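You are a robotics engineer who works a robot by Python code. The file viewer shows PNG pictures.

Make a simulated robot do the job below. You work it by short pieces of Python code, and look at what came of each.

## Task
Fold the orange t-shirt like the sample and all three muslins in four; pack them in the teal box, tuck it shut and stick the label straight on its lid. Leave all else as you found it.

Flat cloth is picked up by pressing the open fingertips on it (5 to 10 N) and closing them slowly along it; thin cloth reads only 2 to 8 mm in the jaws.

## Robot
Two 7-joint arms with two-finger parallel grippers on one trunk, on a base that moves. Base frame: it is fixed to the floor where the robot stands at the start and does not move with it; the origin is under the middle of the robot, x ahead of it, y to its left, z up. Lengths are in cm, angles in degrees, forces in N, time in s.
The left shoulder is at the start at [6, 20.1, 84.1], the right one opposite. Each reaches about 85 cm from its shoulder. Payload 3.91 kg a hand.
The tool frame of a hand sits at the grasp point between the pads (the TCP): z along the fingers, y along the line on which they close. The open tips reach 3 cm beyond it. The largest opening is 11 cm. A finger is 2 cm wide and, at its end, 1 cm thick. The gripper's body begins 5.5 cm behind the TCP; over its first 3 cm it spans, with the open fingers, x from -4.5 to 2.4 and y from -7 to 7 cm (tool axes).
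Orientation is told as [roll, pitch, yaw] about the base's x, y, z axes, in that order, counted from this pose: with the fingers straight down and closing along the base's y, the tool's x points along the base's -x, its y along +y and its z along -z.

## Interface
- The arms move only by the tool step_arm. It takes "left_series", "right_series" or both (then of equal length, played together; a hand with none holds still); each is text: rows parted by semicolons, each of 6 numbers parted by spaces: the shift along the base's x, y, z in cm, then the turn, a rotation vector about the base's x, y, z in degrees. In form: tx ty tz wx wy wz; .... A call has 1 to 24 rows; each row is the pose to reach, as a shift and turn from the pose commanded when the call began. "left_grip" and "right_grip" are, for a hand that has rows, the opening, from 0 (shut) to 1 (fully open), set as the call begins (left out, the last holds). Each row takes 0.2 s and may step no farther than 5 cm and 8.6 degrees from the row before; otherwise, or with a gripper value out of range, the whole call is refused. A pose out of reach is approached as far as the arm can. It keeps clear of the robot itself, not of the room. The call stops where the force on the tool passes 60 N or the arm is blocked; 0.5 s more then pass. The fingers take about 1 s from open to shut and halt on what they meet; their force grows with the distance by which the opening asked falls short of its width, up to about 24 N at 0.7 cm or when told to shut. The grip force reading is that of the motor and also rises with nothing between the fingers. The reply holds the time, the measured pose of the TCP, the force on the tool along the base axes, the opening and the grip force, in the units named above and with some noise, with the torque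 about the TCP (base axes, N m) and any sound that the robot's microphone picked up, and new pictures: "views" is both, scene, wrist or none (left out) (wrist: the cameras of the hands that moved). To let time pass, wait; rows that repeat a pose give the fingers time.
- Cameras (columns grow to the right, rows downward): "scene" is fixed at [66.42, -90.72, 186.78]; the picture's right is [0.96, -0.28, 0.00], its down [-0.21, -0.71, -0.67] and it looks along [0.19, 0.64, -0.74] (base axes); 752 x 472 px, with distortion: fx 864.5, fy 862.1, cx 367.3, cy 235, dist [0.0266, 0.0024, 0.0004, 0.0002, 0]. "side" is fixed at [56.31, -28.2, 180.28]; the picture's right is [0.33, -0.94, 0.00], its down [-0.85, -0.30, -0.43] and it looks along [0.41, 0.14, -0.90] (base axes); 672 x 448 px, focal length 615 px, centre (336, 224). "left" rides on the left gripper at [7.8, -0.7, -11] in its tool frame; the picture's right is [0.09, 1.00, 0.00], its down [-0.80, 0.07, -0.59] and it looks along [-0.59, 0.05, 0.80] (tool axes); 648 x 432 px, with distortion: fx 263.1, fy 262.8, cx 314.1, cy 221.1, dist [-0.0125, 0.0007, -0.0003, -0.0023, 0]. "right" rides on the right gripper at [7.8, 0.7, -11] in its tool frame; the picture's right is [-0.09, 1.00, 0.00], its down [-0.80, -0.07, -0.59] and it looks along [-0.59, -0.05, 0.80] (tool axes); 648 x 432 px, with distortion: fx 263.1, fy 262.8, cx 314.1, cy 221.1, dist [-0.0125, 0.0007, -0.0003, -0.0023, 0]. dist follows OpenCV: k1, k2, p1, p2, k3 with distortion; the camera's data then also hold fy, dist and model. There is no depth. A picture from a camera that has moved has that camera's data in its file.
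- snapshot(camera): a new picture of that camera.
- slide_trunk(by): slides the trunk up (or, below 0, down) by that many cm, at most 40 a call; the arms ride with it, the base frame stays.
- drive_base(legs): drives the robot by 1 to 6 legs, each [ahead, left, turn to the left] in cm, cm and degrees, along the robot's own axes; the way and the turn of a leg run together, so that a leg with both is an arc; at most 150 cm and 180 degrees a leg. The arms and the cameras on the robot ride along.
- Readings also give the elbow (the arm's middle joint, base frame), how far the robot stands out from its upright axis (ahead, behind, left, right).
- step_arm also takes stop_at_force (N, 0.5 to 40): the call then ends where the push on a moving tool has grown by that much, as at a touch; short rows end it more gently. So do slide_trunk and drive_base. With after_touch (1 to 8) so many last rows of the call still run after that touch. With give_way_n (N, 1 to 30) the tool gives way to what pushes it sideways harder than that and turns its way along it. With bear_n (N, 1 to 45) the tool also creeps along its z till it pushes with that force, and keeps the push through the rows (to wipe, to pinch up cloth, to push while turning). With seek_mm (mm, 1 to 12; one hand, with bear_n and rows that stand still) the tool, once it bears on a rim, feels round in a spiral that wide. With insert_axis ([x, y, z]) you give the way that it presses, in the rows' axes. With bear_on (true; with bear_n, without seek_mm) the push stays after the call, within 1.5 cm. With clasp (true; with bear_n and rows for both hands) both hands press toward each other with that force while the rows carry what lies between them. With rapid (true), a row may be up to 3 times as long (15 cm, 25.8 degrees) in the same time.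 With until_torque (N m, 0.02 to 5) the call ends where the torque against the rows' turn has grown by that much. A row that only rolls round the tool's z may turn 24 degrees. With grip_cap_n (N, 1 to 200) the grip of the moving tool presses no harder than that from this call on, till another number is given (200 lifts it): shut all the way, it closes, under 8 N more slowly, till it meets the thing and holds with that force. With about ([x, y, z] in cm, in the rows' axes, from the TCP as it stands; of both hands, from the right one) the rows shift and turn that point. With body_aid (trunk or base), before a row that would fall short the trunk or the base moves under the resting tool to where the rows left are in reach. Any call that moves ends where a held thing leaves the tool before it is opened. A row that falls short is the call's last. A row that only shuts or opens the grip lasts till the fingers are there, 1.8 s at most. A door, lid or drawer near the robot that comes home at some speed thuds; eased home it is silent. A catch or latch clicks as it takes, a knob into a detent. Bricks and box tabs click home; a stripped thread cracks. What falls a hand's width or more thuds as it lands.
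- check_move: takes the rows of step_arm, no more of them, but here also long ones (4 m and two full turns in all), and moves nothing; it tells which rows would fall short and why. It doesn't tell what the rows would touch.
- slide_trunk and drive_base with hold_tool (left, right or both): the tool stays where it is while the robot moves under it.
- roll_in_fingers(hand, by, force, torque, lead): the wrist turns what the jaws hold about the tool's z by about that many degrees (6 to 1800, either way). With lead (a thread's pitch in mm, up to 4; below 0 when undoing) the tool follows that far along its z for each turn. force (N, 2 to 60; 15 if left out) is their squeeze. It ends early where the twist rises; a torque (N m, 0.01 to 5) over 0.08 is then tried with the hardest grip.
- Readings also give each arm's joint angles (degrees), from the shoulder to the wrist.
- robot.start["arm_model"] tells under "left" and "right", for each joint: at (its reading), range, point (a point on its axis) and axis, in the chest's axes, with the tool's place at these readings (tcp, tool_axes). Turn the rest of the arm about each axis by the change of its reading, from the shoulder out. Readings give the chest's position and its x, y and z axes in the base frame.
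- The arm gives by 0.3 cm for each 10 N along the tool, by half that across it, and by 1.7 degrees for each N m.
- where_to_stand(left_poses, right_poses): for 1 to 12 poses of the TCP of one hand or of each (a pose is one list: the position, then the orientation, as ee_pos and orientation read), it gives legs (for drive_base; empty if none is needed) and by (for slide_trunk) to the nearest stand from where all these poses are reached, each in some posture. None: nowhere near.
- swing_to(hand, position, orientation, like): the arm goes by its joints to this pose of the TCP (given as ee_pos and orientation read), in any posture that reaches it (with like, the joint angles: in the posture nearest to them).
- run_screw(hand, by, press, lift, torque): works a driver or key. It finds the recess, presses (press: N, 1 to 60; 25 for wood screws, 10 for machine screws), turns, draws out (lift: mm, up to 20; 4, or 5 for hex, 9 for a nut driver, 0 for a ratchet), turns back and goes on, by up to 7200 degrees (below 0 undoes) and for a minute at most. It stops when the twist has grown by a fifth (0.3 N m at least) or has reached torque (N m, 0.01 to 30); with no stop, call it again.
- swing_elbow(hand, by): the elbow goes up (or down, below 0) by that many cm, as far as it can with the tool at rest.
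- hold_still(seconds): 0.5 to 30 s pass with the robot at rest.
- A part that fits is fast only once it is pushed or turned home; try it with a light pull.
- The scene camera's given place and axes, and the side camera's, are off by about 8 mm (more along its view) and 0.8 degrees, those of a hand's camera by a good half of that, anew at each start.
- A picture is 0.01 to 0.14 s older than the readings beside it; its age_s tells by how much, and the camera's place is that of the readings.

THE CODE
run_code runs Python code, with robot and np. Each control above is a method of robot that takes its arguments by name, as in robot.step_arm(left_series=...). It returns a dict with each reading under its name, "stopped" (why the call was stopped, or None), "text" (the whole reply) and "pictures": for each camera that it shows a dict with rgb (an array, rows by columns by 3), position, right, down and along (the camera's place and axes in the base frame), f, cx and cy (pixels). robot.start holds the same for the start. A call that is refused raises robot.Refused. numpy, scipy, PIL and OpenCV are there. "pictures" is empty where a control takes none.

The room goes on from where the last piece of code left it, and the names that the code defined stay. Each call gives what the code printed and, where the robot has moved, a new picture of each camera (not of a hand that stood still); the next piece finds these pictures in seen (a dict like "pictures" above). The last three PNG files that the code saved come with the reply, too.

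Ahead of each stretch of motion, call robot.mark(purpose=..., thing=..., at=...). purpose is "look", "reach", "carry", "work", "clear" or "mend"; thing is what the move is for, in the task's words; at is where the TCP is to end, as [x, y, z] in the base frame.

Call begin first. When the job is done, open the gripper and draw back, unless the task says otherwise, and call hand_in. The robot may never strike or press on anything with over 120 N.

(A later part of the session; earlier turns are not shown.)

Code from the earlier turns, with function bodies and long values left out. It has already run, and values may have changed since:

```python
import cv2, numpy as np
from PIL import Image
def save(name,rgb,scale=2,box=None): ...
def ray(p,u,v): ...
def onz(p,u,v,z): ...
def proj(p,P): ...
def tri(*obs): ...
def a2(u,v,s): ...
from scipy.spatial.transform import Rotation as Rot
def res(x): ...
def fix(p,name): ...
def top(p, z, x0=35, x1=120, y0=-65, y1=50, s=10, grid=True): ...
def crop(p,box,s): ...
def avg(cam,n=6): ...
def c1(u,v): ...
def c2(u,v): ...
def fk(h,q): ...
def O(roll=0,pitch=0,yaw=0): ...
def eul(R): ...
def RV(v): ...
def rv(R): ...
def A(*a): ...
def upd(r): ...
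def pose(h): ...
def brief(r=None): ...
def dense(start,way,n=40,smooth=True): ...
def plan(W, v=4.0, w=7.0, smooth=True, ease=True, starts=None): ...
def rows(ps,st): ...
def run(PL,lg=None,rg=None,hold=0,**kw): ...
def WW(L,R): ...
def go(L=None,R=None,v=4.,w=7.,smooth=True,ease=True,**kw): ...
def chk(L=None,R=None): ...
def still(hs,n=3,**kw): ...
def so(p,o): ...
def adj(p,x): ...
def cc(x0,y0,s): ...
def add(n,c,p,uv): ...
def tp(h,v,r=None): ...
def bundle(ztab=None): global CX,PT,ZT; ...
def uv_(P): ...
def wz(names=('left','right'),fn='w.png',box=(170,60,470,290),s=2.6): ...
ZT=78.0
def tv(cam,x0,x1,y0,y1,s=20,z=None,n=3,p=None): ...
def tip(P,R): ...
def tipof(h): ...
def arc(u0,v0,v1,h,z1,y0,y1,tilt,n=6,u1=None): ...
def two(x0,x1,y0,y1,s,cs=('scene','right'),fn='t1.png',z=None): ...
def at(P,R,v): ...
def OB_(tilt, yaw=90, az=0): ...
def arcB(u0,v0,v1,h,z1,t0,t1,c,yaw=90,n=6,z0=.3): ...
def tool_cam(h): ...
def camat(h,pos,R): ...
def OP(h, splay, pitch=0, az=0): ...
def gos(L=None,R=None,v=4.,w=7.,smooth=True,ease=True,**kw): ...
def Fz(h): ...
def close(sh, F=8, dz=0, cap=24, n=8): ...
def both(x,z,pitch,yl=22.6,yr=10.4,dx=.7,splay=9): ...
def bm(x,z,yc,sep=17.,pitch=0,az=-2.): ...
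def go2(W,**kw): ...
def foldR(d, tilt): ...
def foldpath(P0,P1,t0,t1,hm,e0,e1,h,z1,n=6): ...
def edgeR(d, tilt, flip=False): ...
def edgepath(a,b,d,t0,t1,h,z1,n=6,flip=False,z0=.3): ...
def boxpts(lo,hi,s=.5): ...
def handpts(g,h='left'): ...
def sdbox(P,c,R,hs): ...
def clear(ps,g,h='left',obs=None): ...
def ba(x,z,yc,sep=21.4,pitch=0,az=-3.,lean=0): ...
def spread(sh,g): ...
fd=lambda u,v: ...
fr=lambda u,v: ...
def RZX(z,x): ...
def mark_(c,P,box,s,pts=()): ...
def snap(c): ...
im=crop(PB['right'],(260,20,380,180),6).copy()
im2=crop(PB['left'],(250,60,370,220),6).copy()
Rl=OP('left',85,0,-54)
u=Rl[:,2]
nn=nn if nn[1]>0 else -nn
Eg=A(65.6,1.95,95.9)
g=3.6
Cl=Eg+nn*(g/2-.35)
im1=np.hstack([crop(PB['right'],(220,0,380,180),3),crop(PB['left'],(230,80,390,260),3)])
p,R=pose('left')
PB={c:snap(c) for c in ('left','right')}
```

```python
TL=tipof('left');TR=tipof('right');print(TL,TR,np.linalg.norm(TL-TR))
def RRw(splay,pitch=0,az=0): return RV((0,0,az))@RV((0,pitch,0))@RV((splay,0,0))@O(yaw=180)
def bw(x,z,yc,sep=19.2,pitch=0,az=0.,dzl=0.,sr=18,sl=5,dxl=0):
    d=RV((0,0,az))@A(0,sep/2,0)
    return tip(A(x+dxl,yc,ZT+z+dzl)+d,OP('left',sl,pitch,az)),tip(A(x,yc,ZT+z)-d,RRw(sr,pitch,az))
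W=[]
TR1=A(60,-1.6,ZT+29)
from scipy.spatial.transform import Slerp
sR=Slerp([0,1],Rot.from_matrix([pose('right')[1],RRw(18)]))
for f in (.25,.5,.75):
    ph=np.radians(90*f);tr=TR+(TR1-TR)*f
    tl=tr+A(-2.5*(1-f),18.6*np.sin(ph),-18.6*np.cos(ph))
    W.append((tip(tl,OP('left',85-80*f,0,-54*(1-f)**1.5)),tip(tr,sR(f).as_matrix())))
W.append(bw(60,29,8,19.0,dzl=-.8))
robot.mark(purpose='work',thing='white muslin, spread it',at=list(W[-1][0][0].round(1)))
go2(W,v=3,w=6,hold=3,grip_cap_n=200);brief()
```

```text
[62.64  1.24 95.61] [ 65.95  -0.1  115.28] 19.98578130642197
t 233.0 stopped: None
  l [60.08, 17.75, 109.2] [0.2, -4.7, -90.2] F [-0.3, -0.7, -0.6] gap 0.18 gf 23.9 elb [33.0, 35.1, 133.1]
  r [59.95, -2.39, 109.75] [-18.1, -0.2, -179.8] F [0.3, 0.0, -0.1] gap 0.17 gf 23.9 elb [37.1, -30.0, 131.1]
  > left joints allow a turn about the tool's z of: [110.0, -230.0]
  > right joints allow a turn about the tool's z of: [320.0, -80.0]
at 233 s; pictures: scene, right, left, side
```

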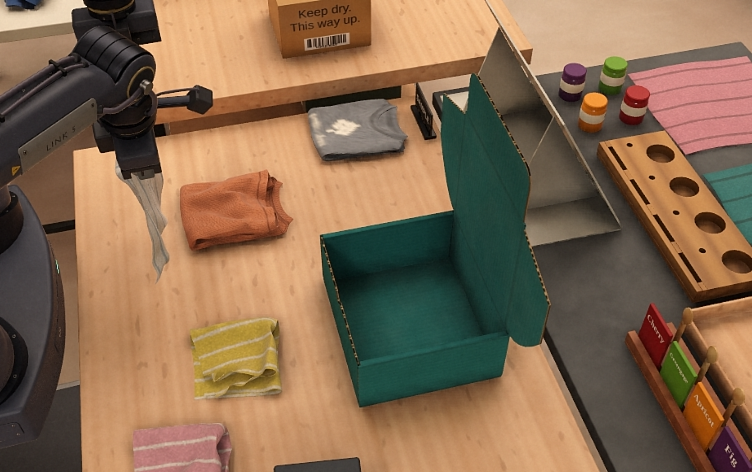

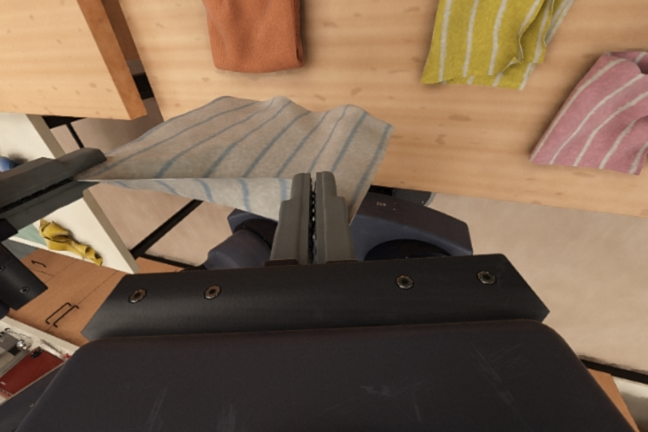

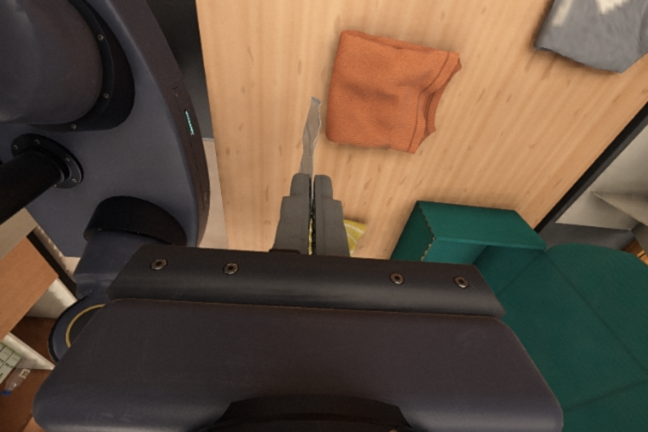

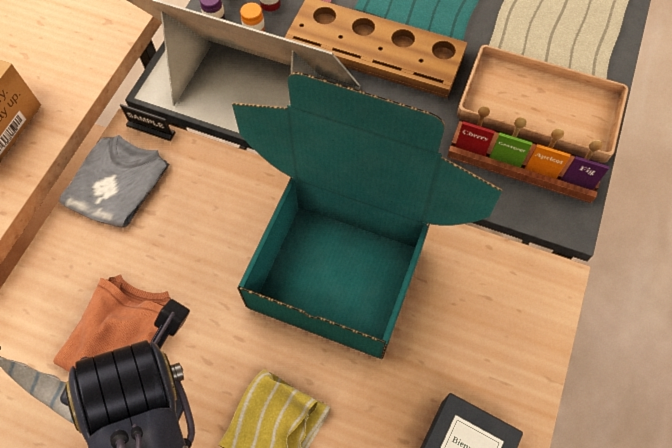

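```python
PB={c:fix(avg(c,2),c) for c in ('scene','left','right','side')}
Image.fromarray(np.hstack([crop(PB['right'],(60,70,420,250),3),crop(PB['scene'],(100,160,190,290),540/130)[:540]])).save('a.png')
print(onz(PB['right'],222,97,ZT+6),onz(PB['right'],392,126,ZT+6))
print(tri((PB['right'],222,97),(PB['left'],314,97)))
print(tri((PB['right'],392,126),(PB['scene'],158,280)))
```

```text
[60.   20.77 83.94] [56.17 -4.19 83.94]
(array([60.55, 17.63, 88.04]), [0.33, 0.33])
(array([57.7 , -4.47, 88.36]), [0.11, 0.11])
at 234 s; pictures: a.png
```

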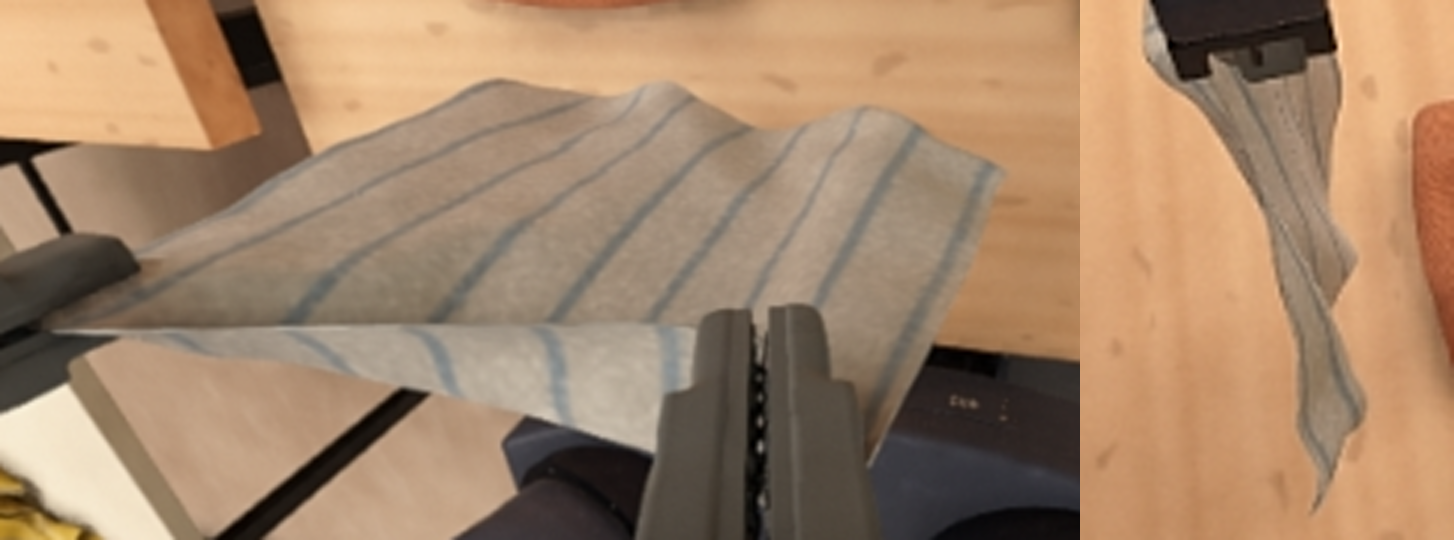

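```python
kw_=dict(yc=8.4,sep=19.0)
W=[bw(59.6,23.5,dzl=.6,dxl=-1.5,**kw_),bw(59.0,19.4,dzl=.8,dxl=-1.5,pitch=3,**kw_),bw(56.2,17.0,dzl=.8,dxl=-1.5,pitch=6,**kw_),bw(52.6,13.8,dzl=.7,dxl=-1.5,pitch=12,**kw_),bw(49.6,10.9,dzl=.6,dxl=-1.5,pitch=17,**kw_),bw(47.6,8.4,dzl=.4,dxl=-1.5,pitch=20,**kw_),bw(49.6,6.6,dzl=.2,dxl=-1.5,pitch=20,**kw_),bw(53,5,dxl=-1.5,pitch=20,**kw_)]
robot.mark(purpose='work',thing='white muslin, first fold',at=list(W[-1][0][0].round(1)))
go2(W,v=2.2,w=6,hold=1);brief()
two(43,67,-9,25,22,cs=('scene','right'))
```

```text
t 238.2 stopped: None
  l [52.48, 18.15, 85.74] [-19.9, -4.7, -88.3] F [-0.3, -1.2, -0.6] gap 0.18 gf 23.9 elb [45.4, 32.3, 130.2]
  r [54.01, -2.08, 85.64] [-18.0, -19.9, 180.0] F [-0.1, 0.4, 0.2] gap 0.18 gf 24.0 elb [51.0, -31.5, 122.8]
  > left joints allow a turn about the tool's z of: [170.0, -320.0]
  > right joints allow a turn about the tool's z of: [360.0, -80.0]
at 238 s; pictures: scene, right, left, side, t1.png
```

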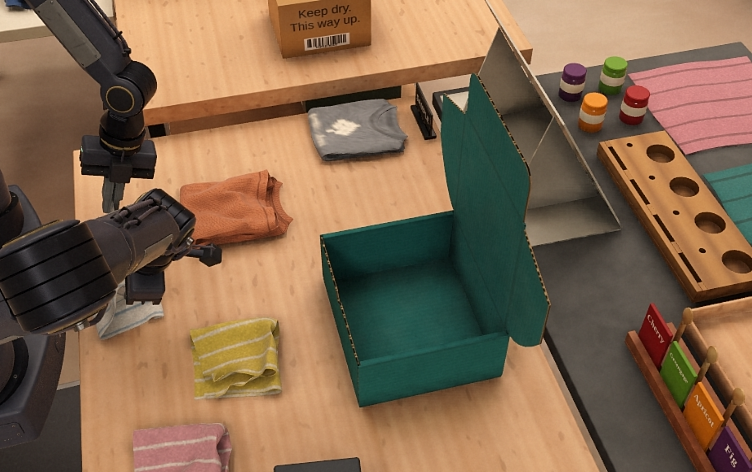

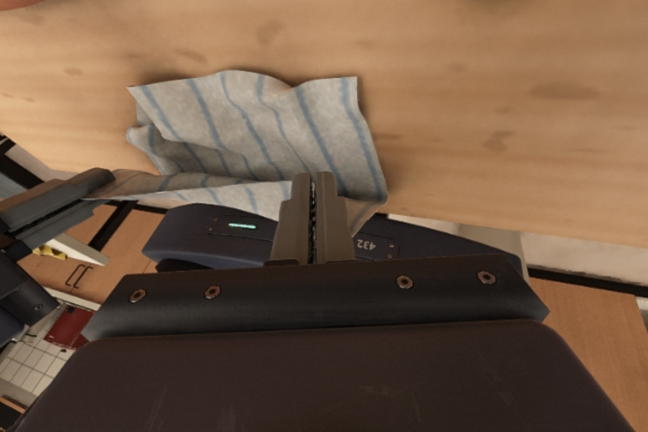

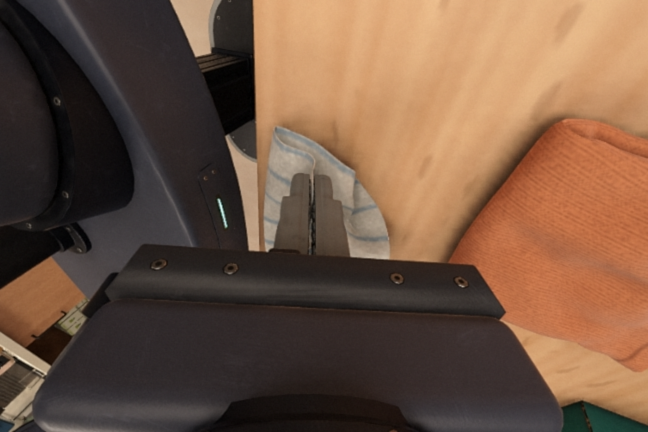

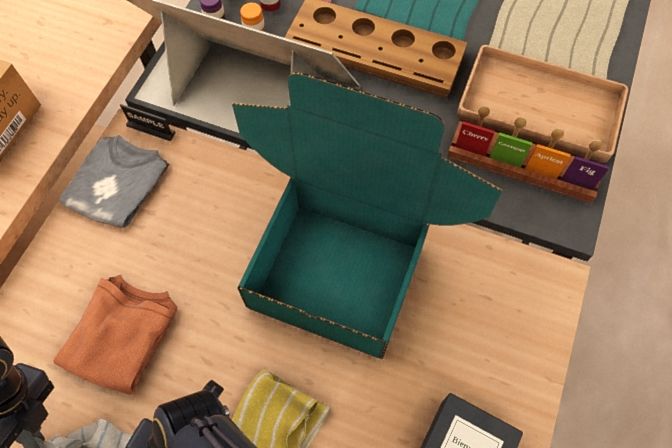

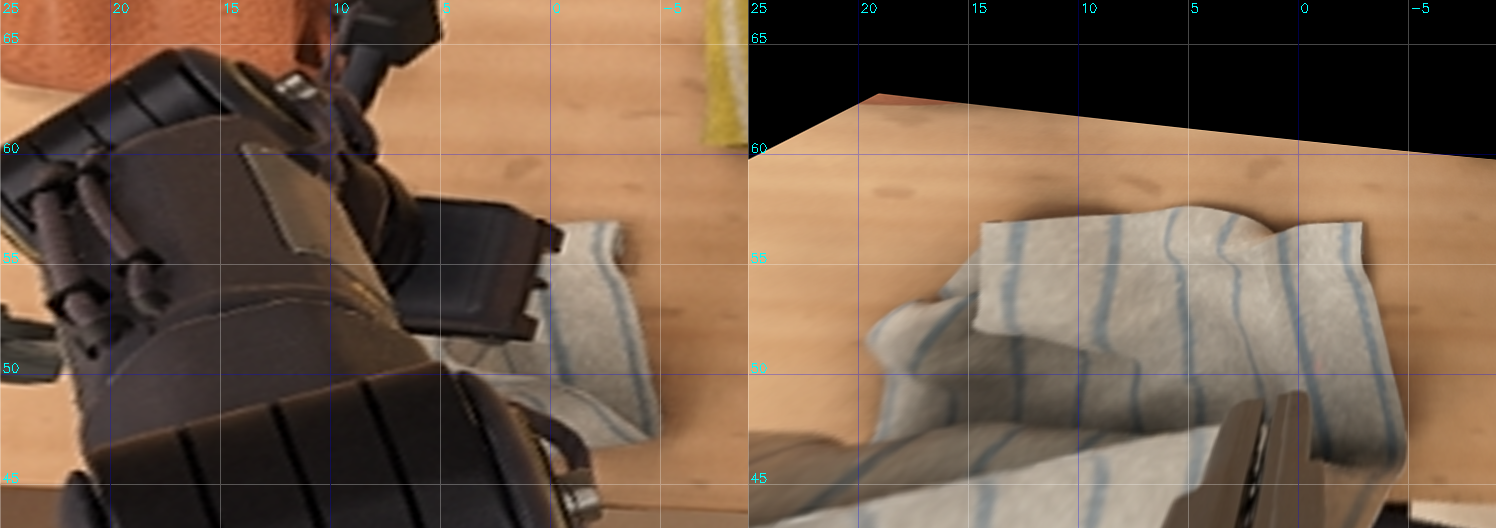

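```python
PB={c:fix(avg(c,3),c) for c in ('left','right')}
Image.fromarray(np.hstack([crop(PB['right'],(100,50,400,230),3.4),crop(PB['left'],(240,100,420,280),3.4)])).save('a.png')
print(tri((PB['right'],128,87),(PB['left'],354,172)))
```

```text
(array([54.55, 16.46, 76.76]), [1.4, 1.4])
at 238 s; pictures: a.png
```

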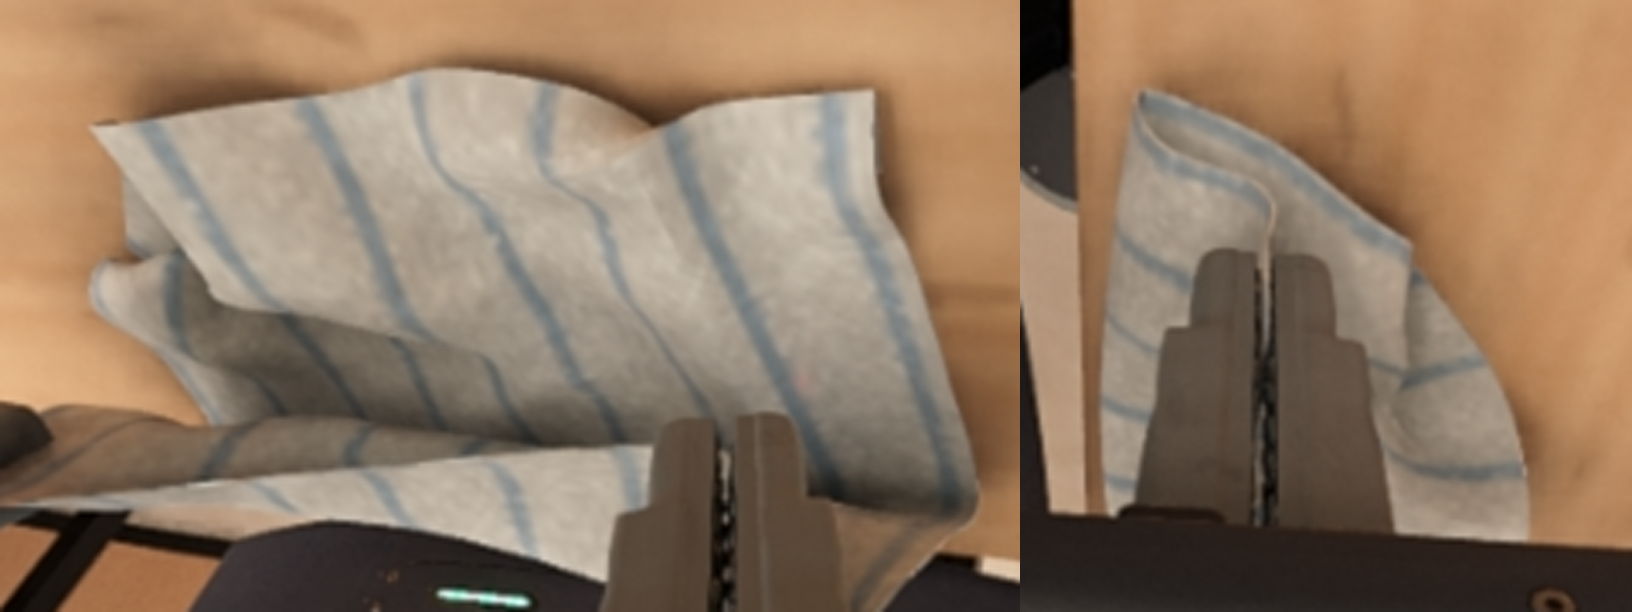

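```python
W=[bw(52.5,11,dzl=.4,dxl=-1.5,pitch=16,**kw_),bw(55,19,dzl=.8,dxl=-1,pitch=10,**kw_),bw(60,25.5,dzl=1.2,dxl=-.5,pitch=3,**kw_),bw(67,26,dzl=1.2,dxl=-.5,pitch=0,**kw_)]
robot.mark(purpose='mend',thing='white muslin, tucked-under corner',at=list(W[-1][0][0].round(1)))
go2(W,v=3,w=6,hold=4);brief()
PB={c:fix(avg(c,2),c) for c in ('scene','left','right','side')}
Image.fromarray(np.hstack([crop(PB['right'],(60,50,420,230),3),crop(PB['left'],(260,60,380,240),3),crop(PB['scene'],(150,170,260,305),4)])).save('a.png')
```

```text
t 241.8 stopped: None
  l [66.54, 18.19, 108.08] [-0.2, -5.1, -90.1] F [-0.3, -2.4, -1.1] gap 0.18 gf 24.0 elb [38.5, 33.4, 132.6]
  r [67.05, -1.94, 106.78] [-17.9, -0.2, -179.8] F [0.0, 1.5, 0.4] gap 0.18 gf 24.0 elb [44.8, -30.2, 128.1]
  > left joints allow a turn about the tool's z of: [110.0, -250.0]
  > right joints allow a turn about the tool's z of: [330.0, -70.0]
at 243 s; pictures: scene, right, left, side, a.png
```

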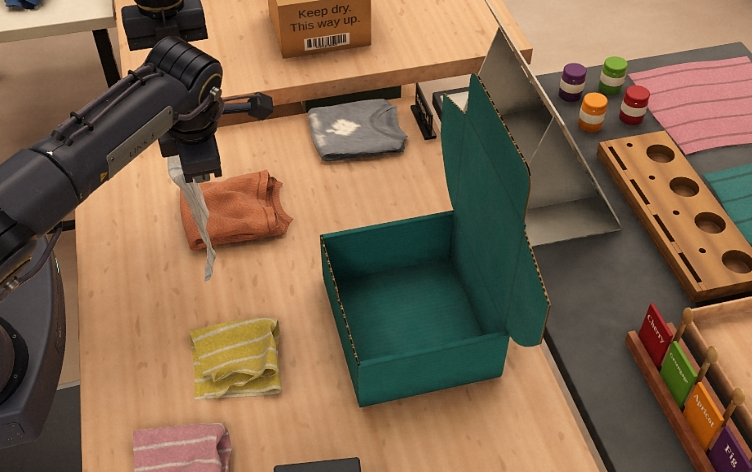

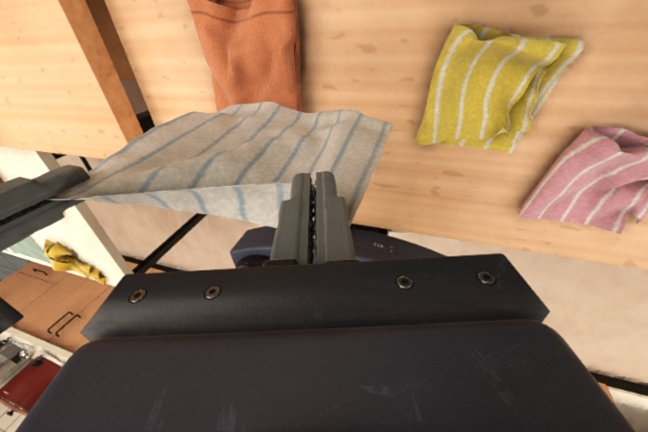

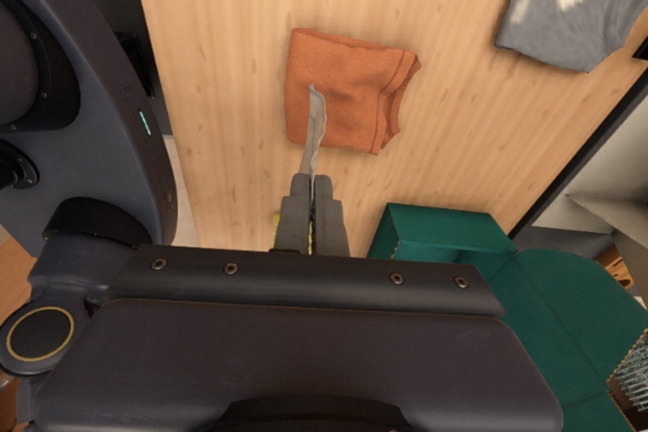

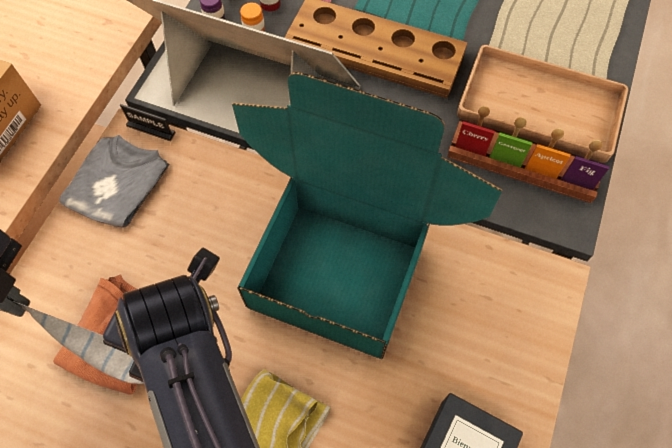

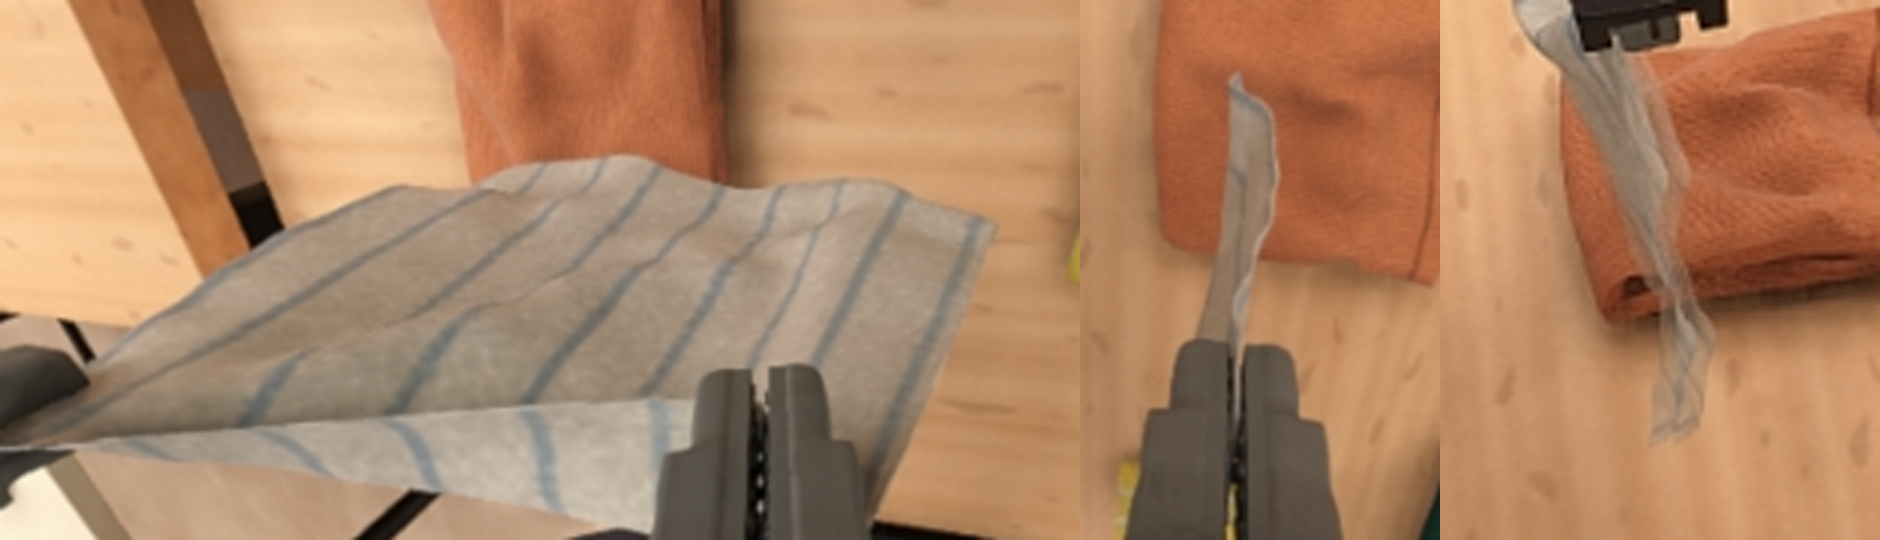

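```python
print(tri((PB['right'],192,112),(PB['left'],312,84)))
print(tri((PB['right'],391.5,124),(PB['scene'],204,280)))
print(tipof('left'),tipof('right'))
```

```text
(array([66.66, 19.91, 89.17]), [0.5, 0.5])
(array([64.5 , -3.84, 85.12]), [0.3, 0.3])
[ 66.53  17.92 105.09] [ 67.04  -1.02 103.93]
at 243 s; pictures: none, as the robot has not moved
```

```python
PB={c:snap(c) for c in ('scene','left','right','side')}
o,d=ray(PB['right'],192,112);pts=[o+d*(z-o[2])/d[2] for z in (83,85,87,89,91)];print(np.round(pts,1))
Image.fromarray(np.hstack([mark_('side',PB,(10,280,160,400),6,pts),mark_('left',PB,(270,50,360,170),6,pts),mark_('right',PB,(150,70,250,190),6,pts)])).save('a.png')
```

```text
[[65.5 25.7 83. ]
 [66.  23.9 85. ]
 [66.6 22.  87. ]
 [67.1 20.2 89. ]
 [67.7 18.3 91. ]]
at 243 s; pictures: none, as the robot has not moved
```

```python
im=np.hstack([mark_('side',PB,(10,280,160,400),6,pts),mark_('left',PB,(270,50,360,170),6,pts),mark_('right',PB,(150,70,250,190),6,pts)]);print(im.shape)
Image.fromarray(cv2.resize(im,None,fx=.8,fy=.8,interpolation=cv2.INTER_AREA)).save('b.png')
```

```text
(720, 2040, 3)
at 243 s; pictures: b.png
```

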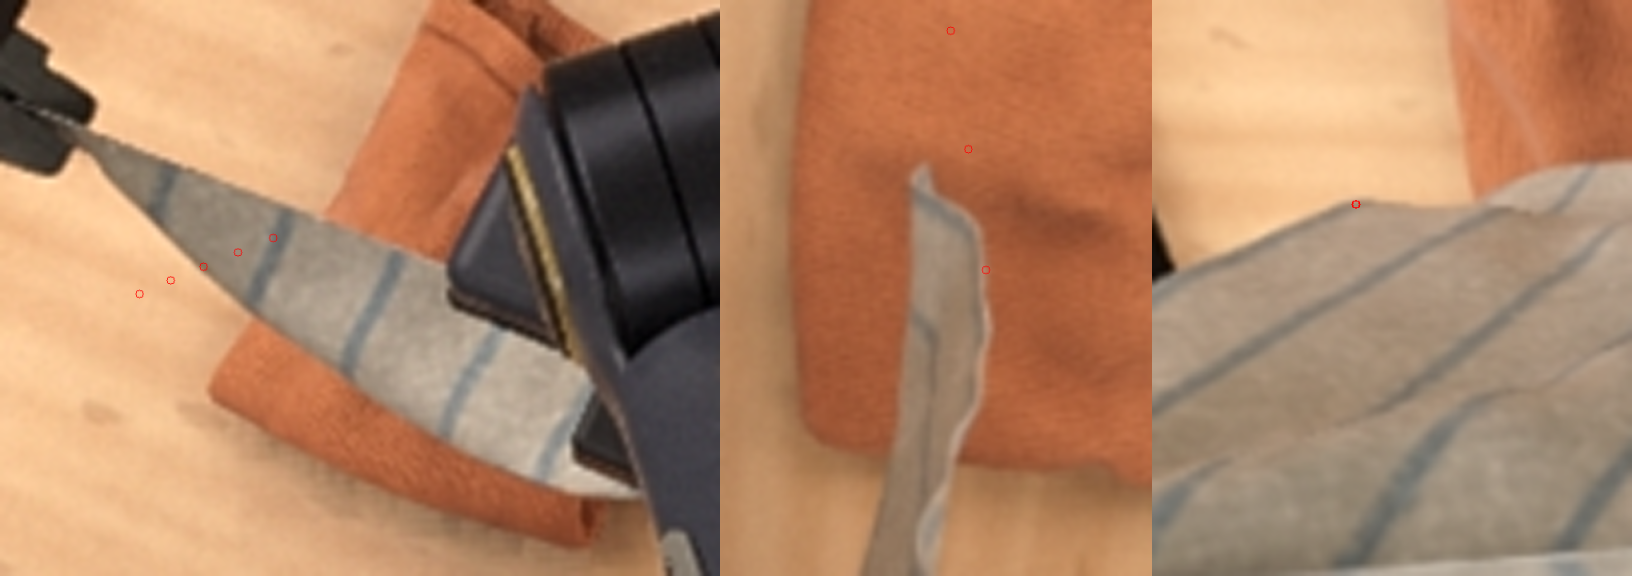

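```python
brief()
PB={c:fix(avg(c,4),c) for c in ('scene','left','right')}
Image.fromarray(np.hstack([crop(PB['right'],(130,85,290,175),6),crop(PB['left'],(290,70,340,160),6),crop(PB['scene'],(170,180,230,270),6)])).save('a.png')
```

```text
t 241.8 stopped: None
  l [66.54, 18.19, 108.08] [-0.2, -5.1, -90.1] F [-0.3, -2.4, -1.1] gap 0.18 gf 24.0 elb [38.5, 33.4, 132.6]
  r [67.05, -1.94, 106.78] [-17.9, -0.2, -179.8] F [0.0, 1.5, 0.4] gap 0.18 gf 24.0 elb [44.8, -30.2, 128.1]
  > left joints allow a turn about the tool's z of: [110.0, -250.0]
  > right joints allow a turn about the tool's z of: [330.0, -70.0]
at 243 s; pictures: a.png
```

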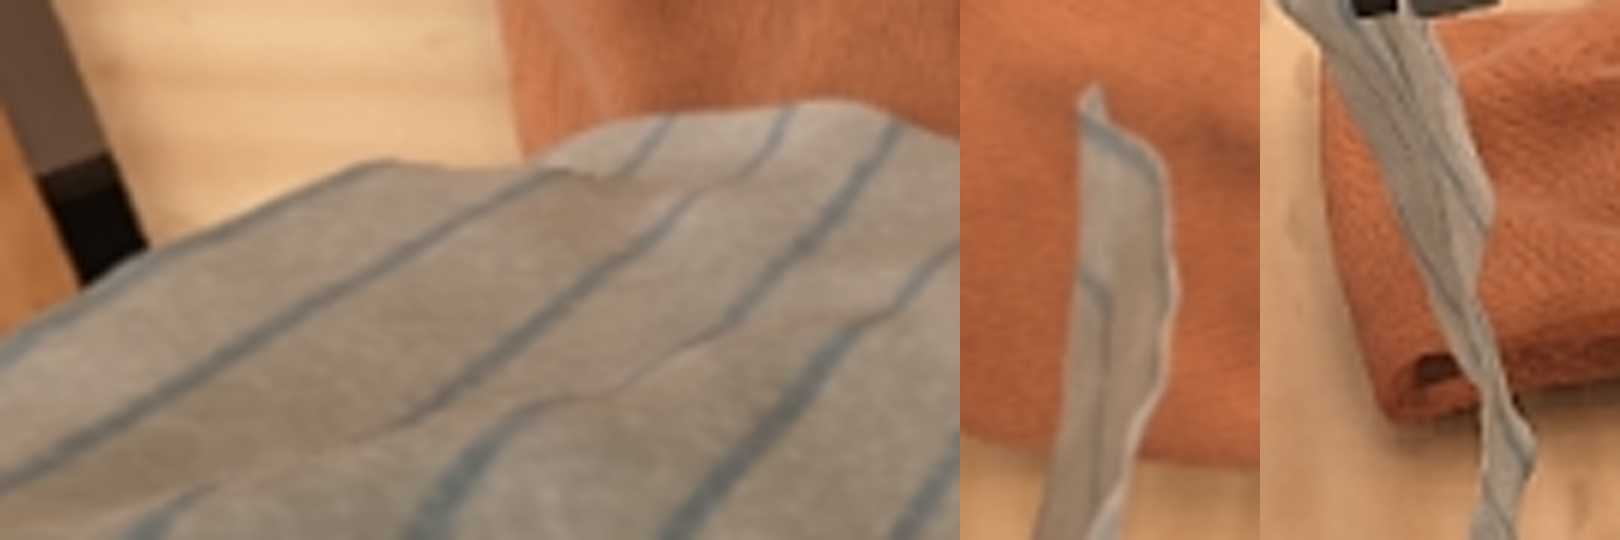

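```python
k2=dict(yc=8.4,sep=18.6,dxl=-2.)
W=[bw(71,24.2,dzl=1,**k2),bw(70.3,22.2,dzl=1,**k2),bw(68,21,dzl=1,**k2),bw(65,19.6,dzl=1,pitch=2,**k2),bw(61.5,18.1,dzl=1,pitch=4,**k2),bw(58.5,16.3,dzl=.9,pitch=8,**k2),bw(55.3,13.7,dzl=.8,pitch=12,**k2),bw(52.2,11,dzl=.6,pitch=16,**k2),bw(49.8,8.5,dzl=.4,pitch=19,**k2),bw(51.6,6.8,dzl=.2,pitch=19,**k2),bw(54.5,5.2,pitch=19,**k2)]
robot.mark(purpose='work',thing='white muslin, first fold',at=list(W[-1][0][0].round(1)))
go2(W,v=2.0,w=6,hold=1);brief()
two(43,67,-9,25,22,cs=('left','right'))
```

```text
t 248.2 stopped: None
  l [53.42, 17.96, 86.0] [-19.2, -4.9, -88.4] F [-0.4, -0.2, -0.5] gap 0.18 gf 24.1 elb [45.6, 32.6, 130.0]
  r [55.37, -1.8, 85.91] [-18.1, -18.8, 179.8] F [0.0, -0.3, -0.1] gap 0.17 gf 24.3 elb [51.3, -31.5, 122.5]
  > left joints allow a turn about the tool's z of: [160.0, -320.0]
  > right joints allow a turn about the tool's z of: [360.0, -70.0]
at 248 s; pictures: scene, right, left, side, t1.png
```

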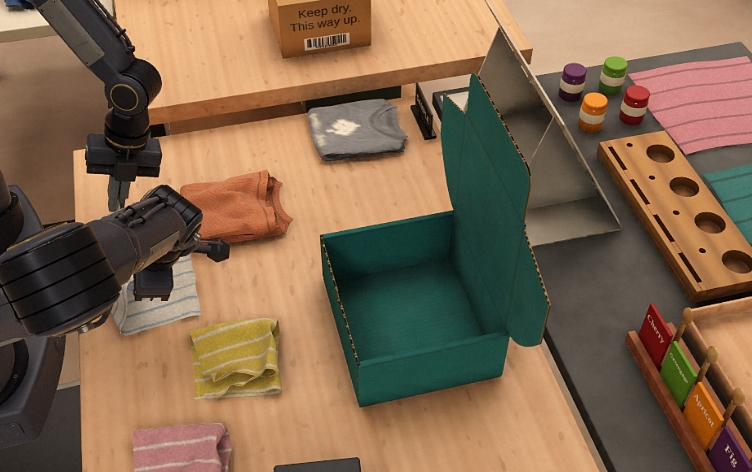

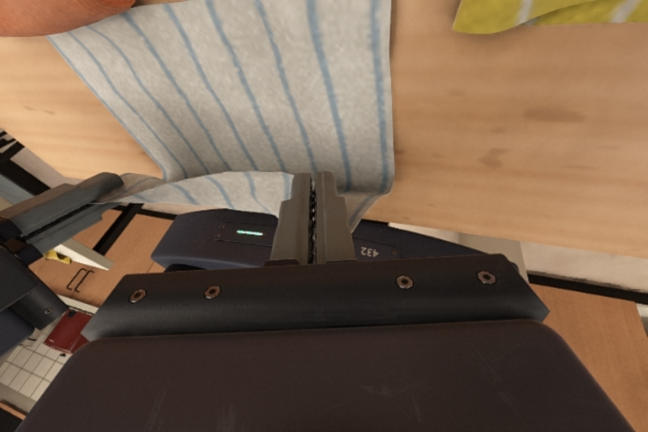

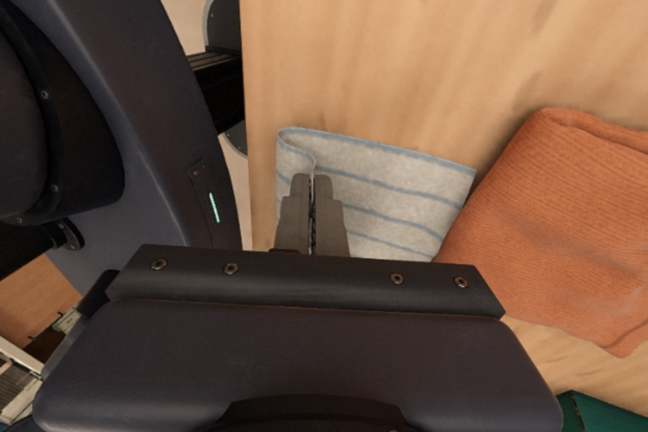

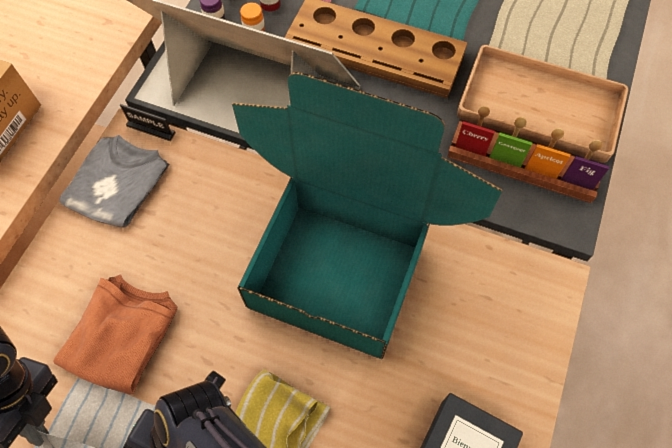

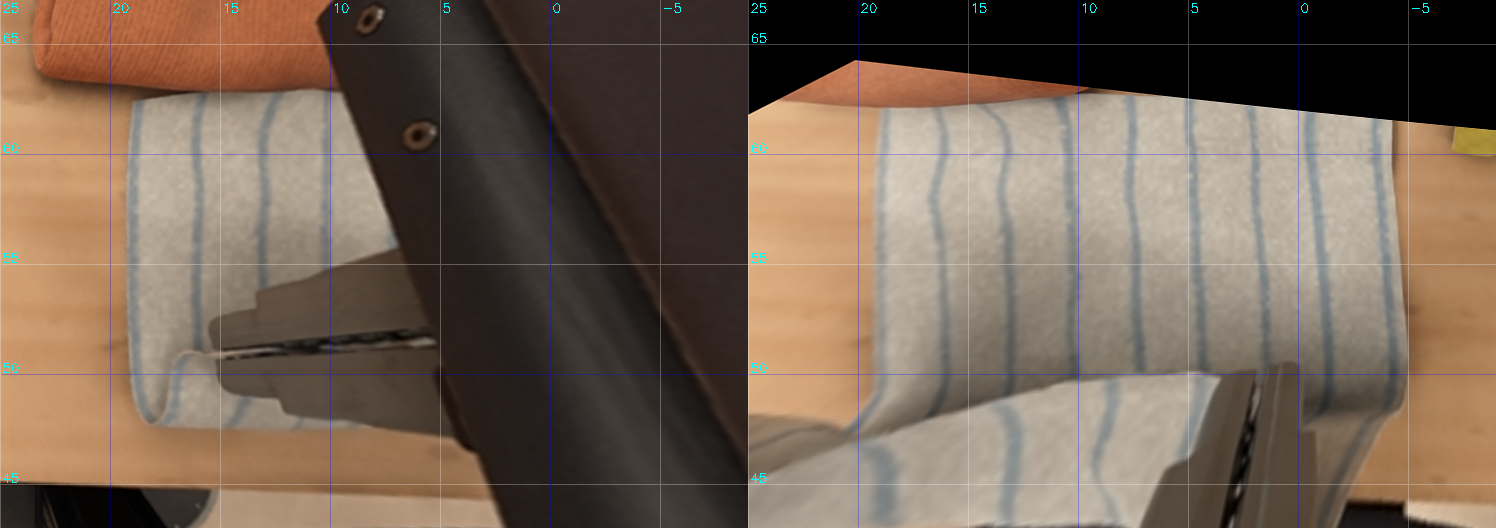

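```python
print(onz(snap('scene'),200,315,ZT+.2))
def pw(xl,xr,z,pl,pr,sr,yl=17.7,yr=-1.0): return tip((xl,yl,ZT+z),OP('left',5,pl)),tip((xr,yr,ZT+z),RRw(sr,pr))
W=[pw(56,58.3,3.6,25,14,25),pw(58.4,61,2.0,30,8,31),pw(59.0,61.6,1.25,31,6,33)]
robot.mark(purpose='work',thing='white muslin, first fold',at=list(W[-1][0][0].round(1)))
go2(W,v=2.0,w=6);brief()
two(43,67,-9,25,22,cs=('left','right'))
```

```text
[62.43 -4.56 78.14]
t 249.8 stopped: None
  l [60.55, 17.96, 81.73] [-30.8, -4.1, -87.3] F [-0.5, 0.0, -0.3] gap 0.18 gf 24.2 elb [54.4, 30.7, 123.7]
  r [61.84, -2.68, 81.66] [-33.0, -5.8, 179.9] F [-0.1, -0.5, -0.2] gap 0.17 gf 24.1 elb [51.9, -36.3, 117.3]
  > left joints allow a turn about the tool's z of: [150.0, -310.0]
  > right joints allow a turn about the tool's z of: [360.0, -50.0]
at 250 s; pictures: scene, right, left, side, t1.png
```

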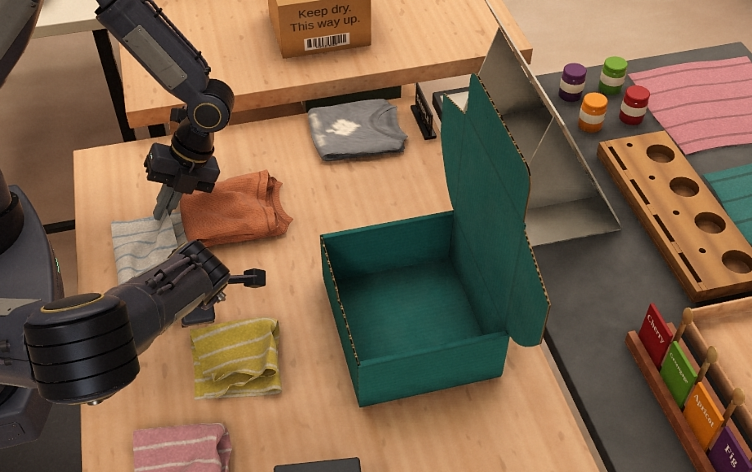

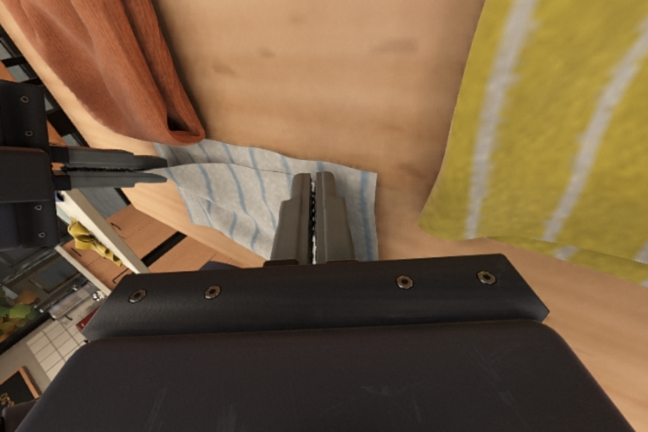

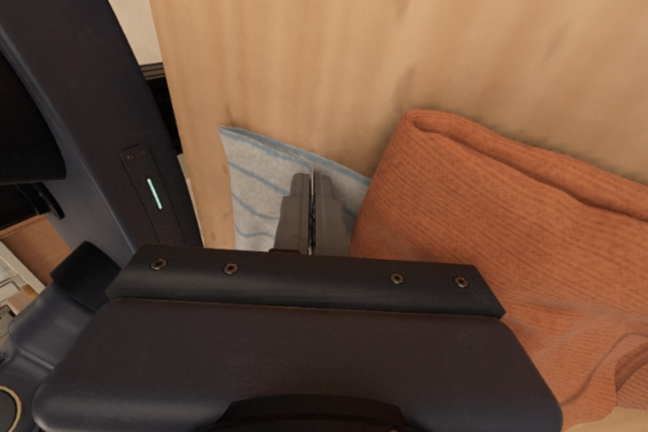

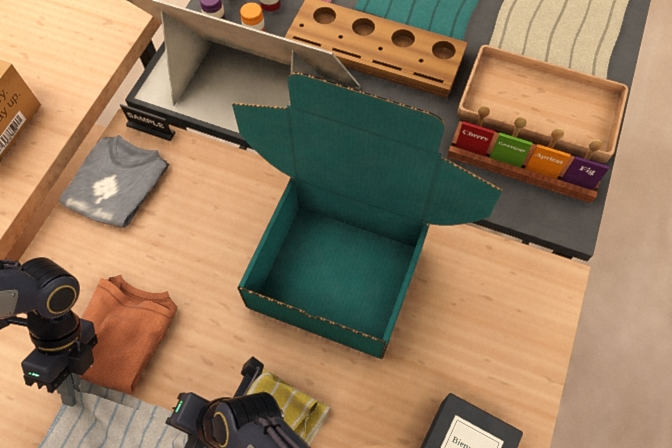

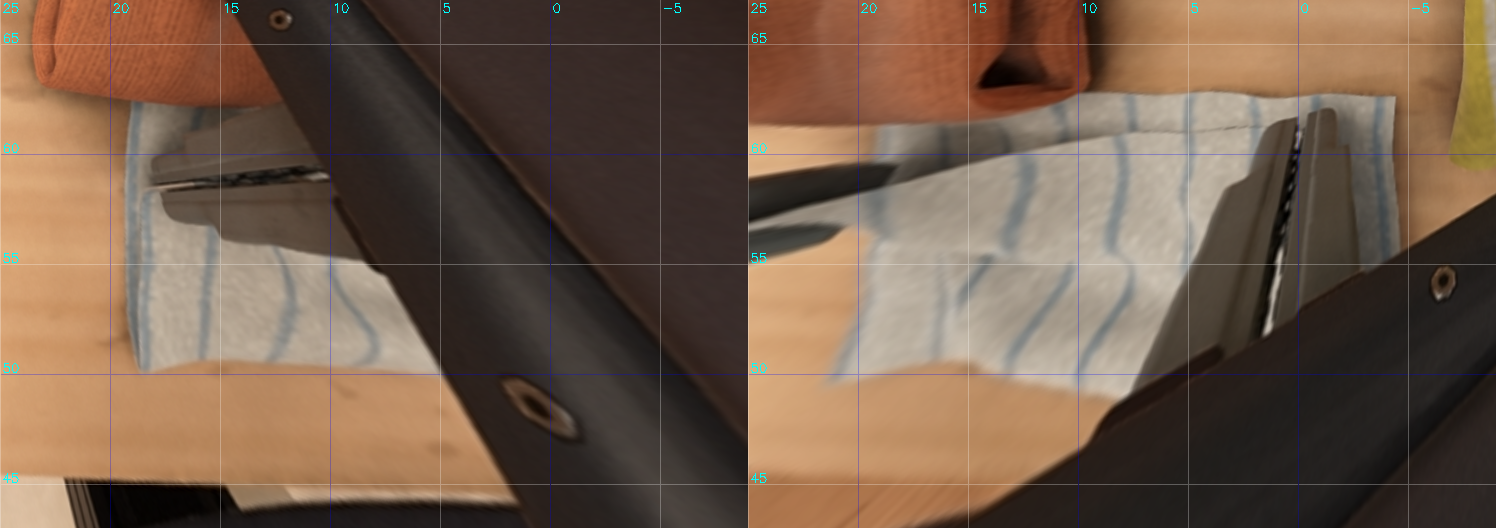

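```python
pL,RL=pose('left');pR,RR=pose('right')
upL=RL[:,1]*np.sign(RL[2,1]);upR=RR[:,1]*np.sign(RR[2,1]);print(upL,upR)
robot.mark(purpose='clear',thing='white muslin',at=[56.4,17.5,90])
run({'left':[(pL+upL*.9*f,RL) for f in(.2,.7,1)],'right':[(pR+upR*.9*f,RR) for f in(.2,.7,1)]},lg=2.2,rg=2.2,grip_cap_n=200)
pL=pL+upL*.9;pR=pR+upR*.9
d2=A(0,-1)
gos(L=[(pL+A(1.6,0,1.0),RL),(pL+A(3.2,.3,3),RL),(pL+A(2.5,1,8),RV((0,0,20))@RV((0,-12,0))@RL),tip((56.4,19,ZT+10),edgeR(d2,3))],
    R=[(pR+A(0,-2,.4),RR),(pR+A(0,-4,2),RR),(pR+A(0,-7,8),RV((0,0,-20))@RR),tip((62,-16,ZT+18),RV((0,0,-80))@RRw(10))],v=3,w=7.5);brief()
two(43,67,-9,25,22,cs=('scene','left'))
```

```text
[-0.86 -0.    0.51] [0.06 0.84 0.54]
t 254.5 stopped: None
  l [56.45, 19.11, 91.01] [-2.9, 0.1, -0.2] F [-0.3, -0.3, -0.2] gap 2.18 gf 0.0 elb [37.2, 31.6, 133.4]
  r [61.62, -16.13, 98.93] [-10.0, -0.2, 100.0] F [0.2, -0.6, -0.1] gap 2.17 gf 0.0 elb [32.4, -28.9, 132.3]
  > left joints allow a turn about the tool's z of: [210.0, -230.0]
  > right joints allow a turn about the tool's z of: [240.0, -100.0]
at 254 s; pictures: scene, right, left, side, t1.png
```

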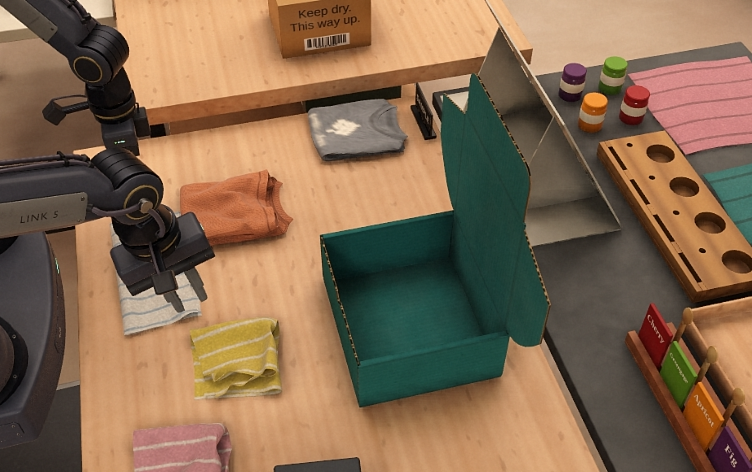

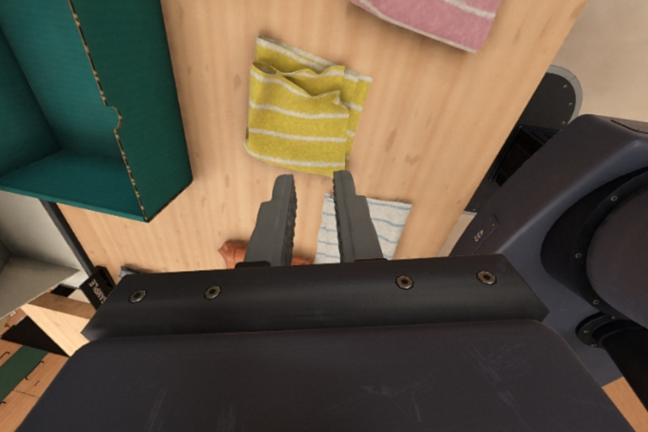

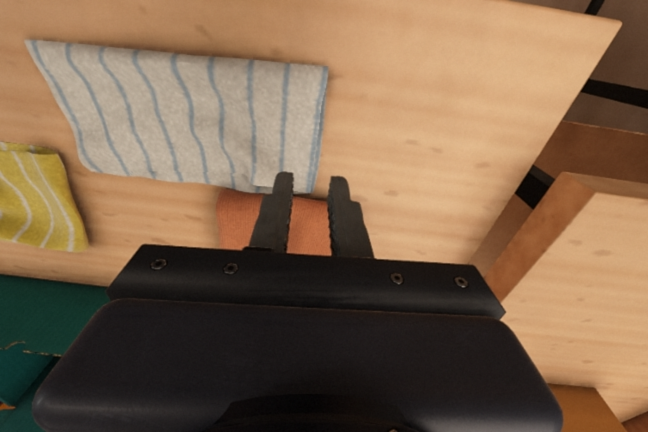

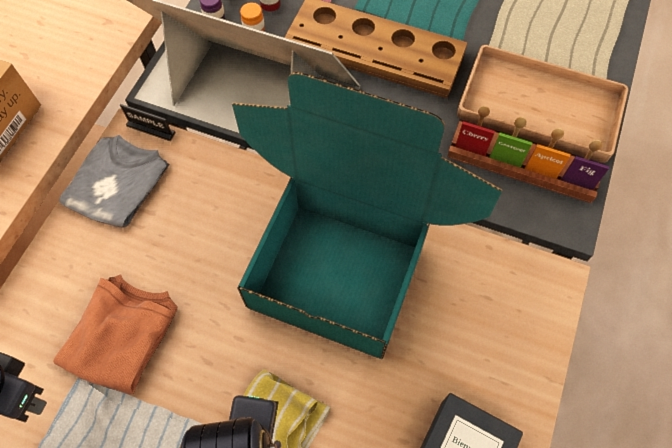

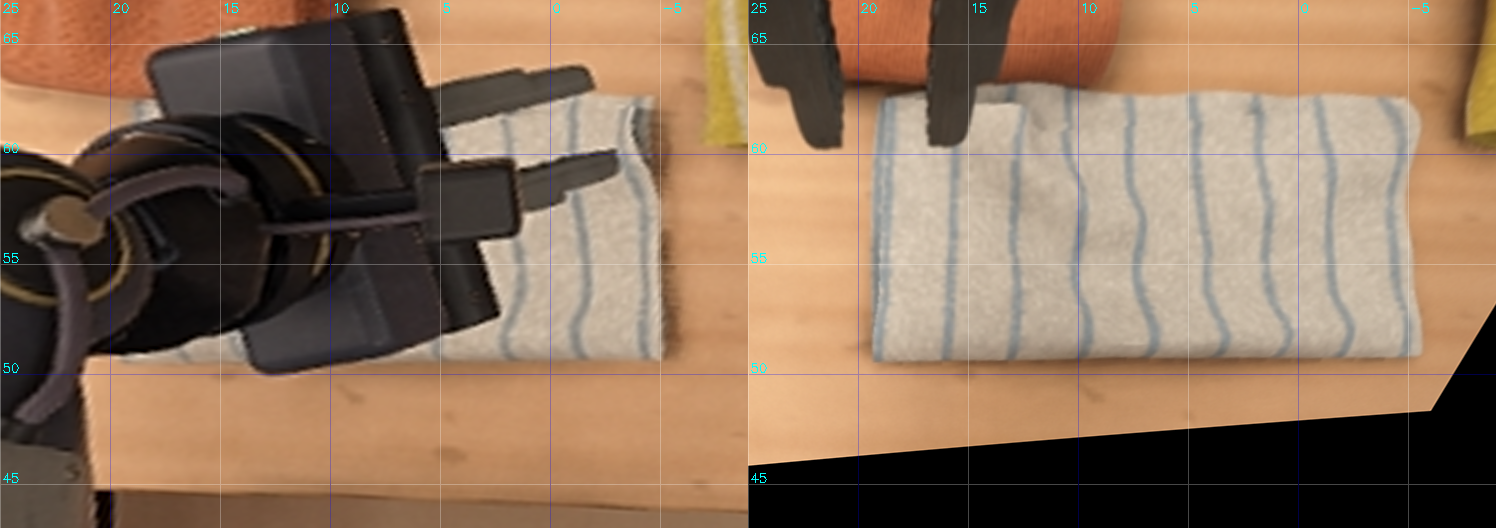

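```python
g=4.2;P0=A(56.6,19.3);P1=A(56.6,-4.7)
a=P0+d2*(g/2-.5);Re=edgeR(d2,3)
robot.mark(purpose='reach',thing='white muslin, left edge',at=[a[0],a[1],ZT+3])
gos(L=[tip((*a,ZT+2),Re),tip((*a,ZT+.6),Re)],lg=g,v=3.5)
go(L=[tip((*a,ZT+.05),Re)],hold=1);brief()
```

```text
t 256.2 stopped: None
  l [56.59, 17.87, 81.16] [-2.9, -0.1, -0.2] F [-0.1, -0.5, 3.6] gap 4.17 gf 0.1 elb [46.7, 26.1, 130.5]
  r [61.52, -16.11, 98.87] [-10.0, -0.3, 100.1] F [0.3, -0.4, -0.2] gap 2.17 gf 0.2 elb [32.3, -28.8, 132.3]
  > left joints allow a turn about the tool's z of: [250.0, -220.0]
at 256 s; pictures: scene, left, side
```

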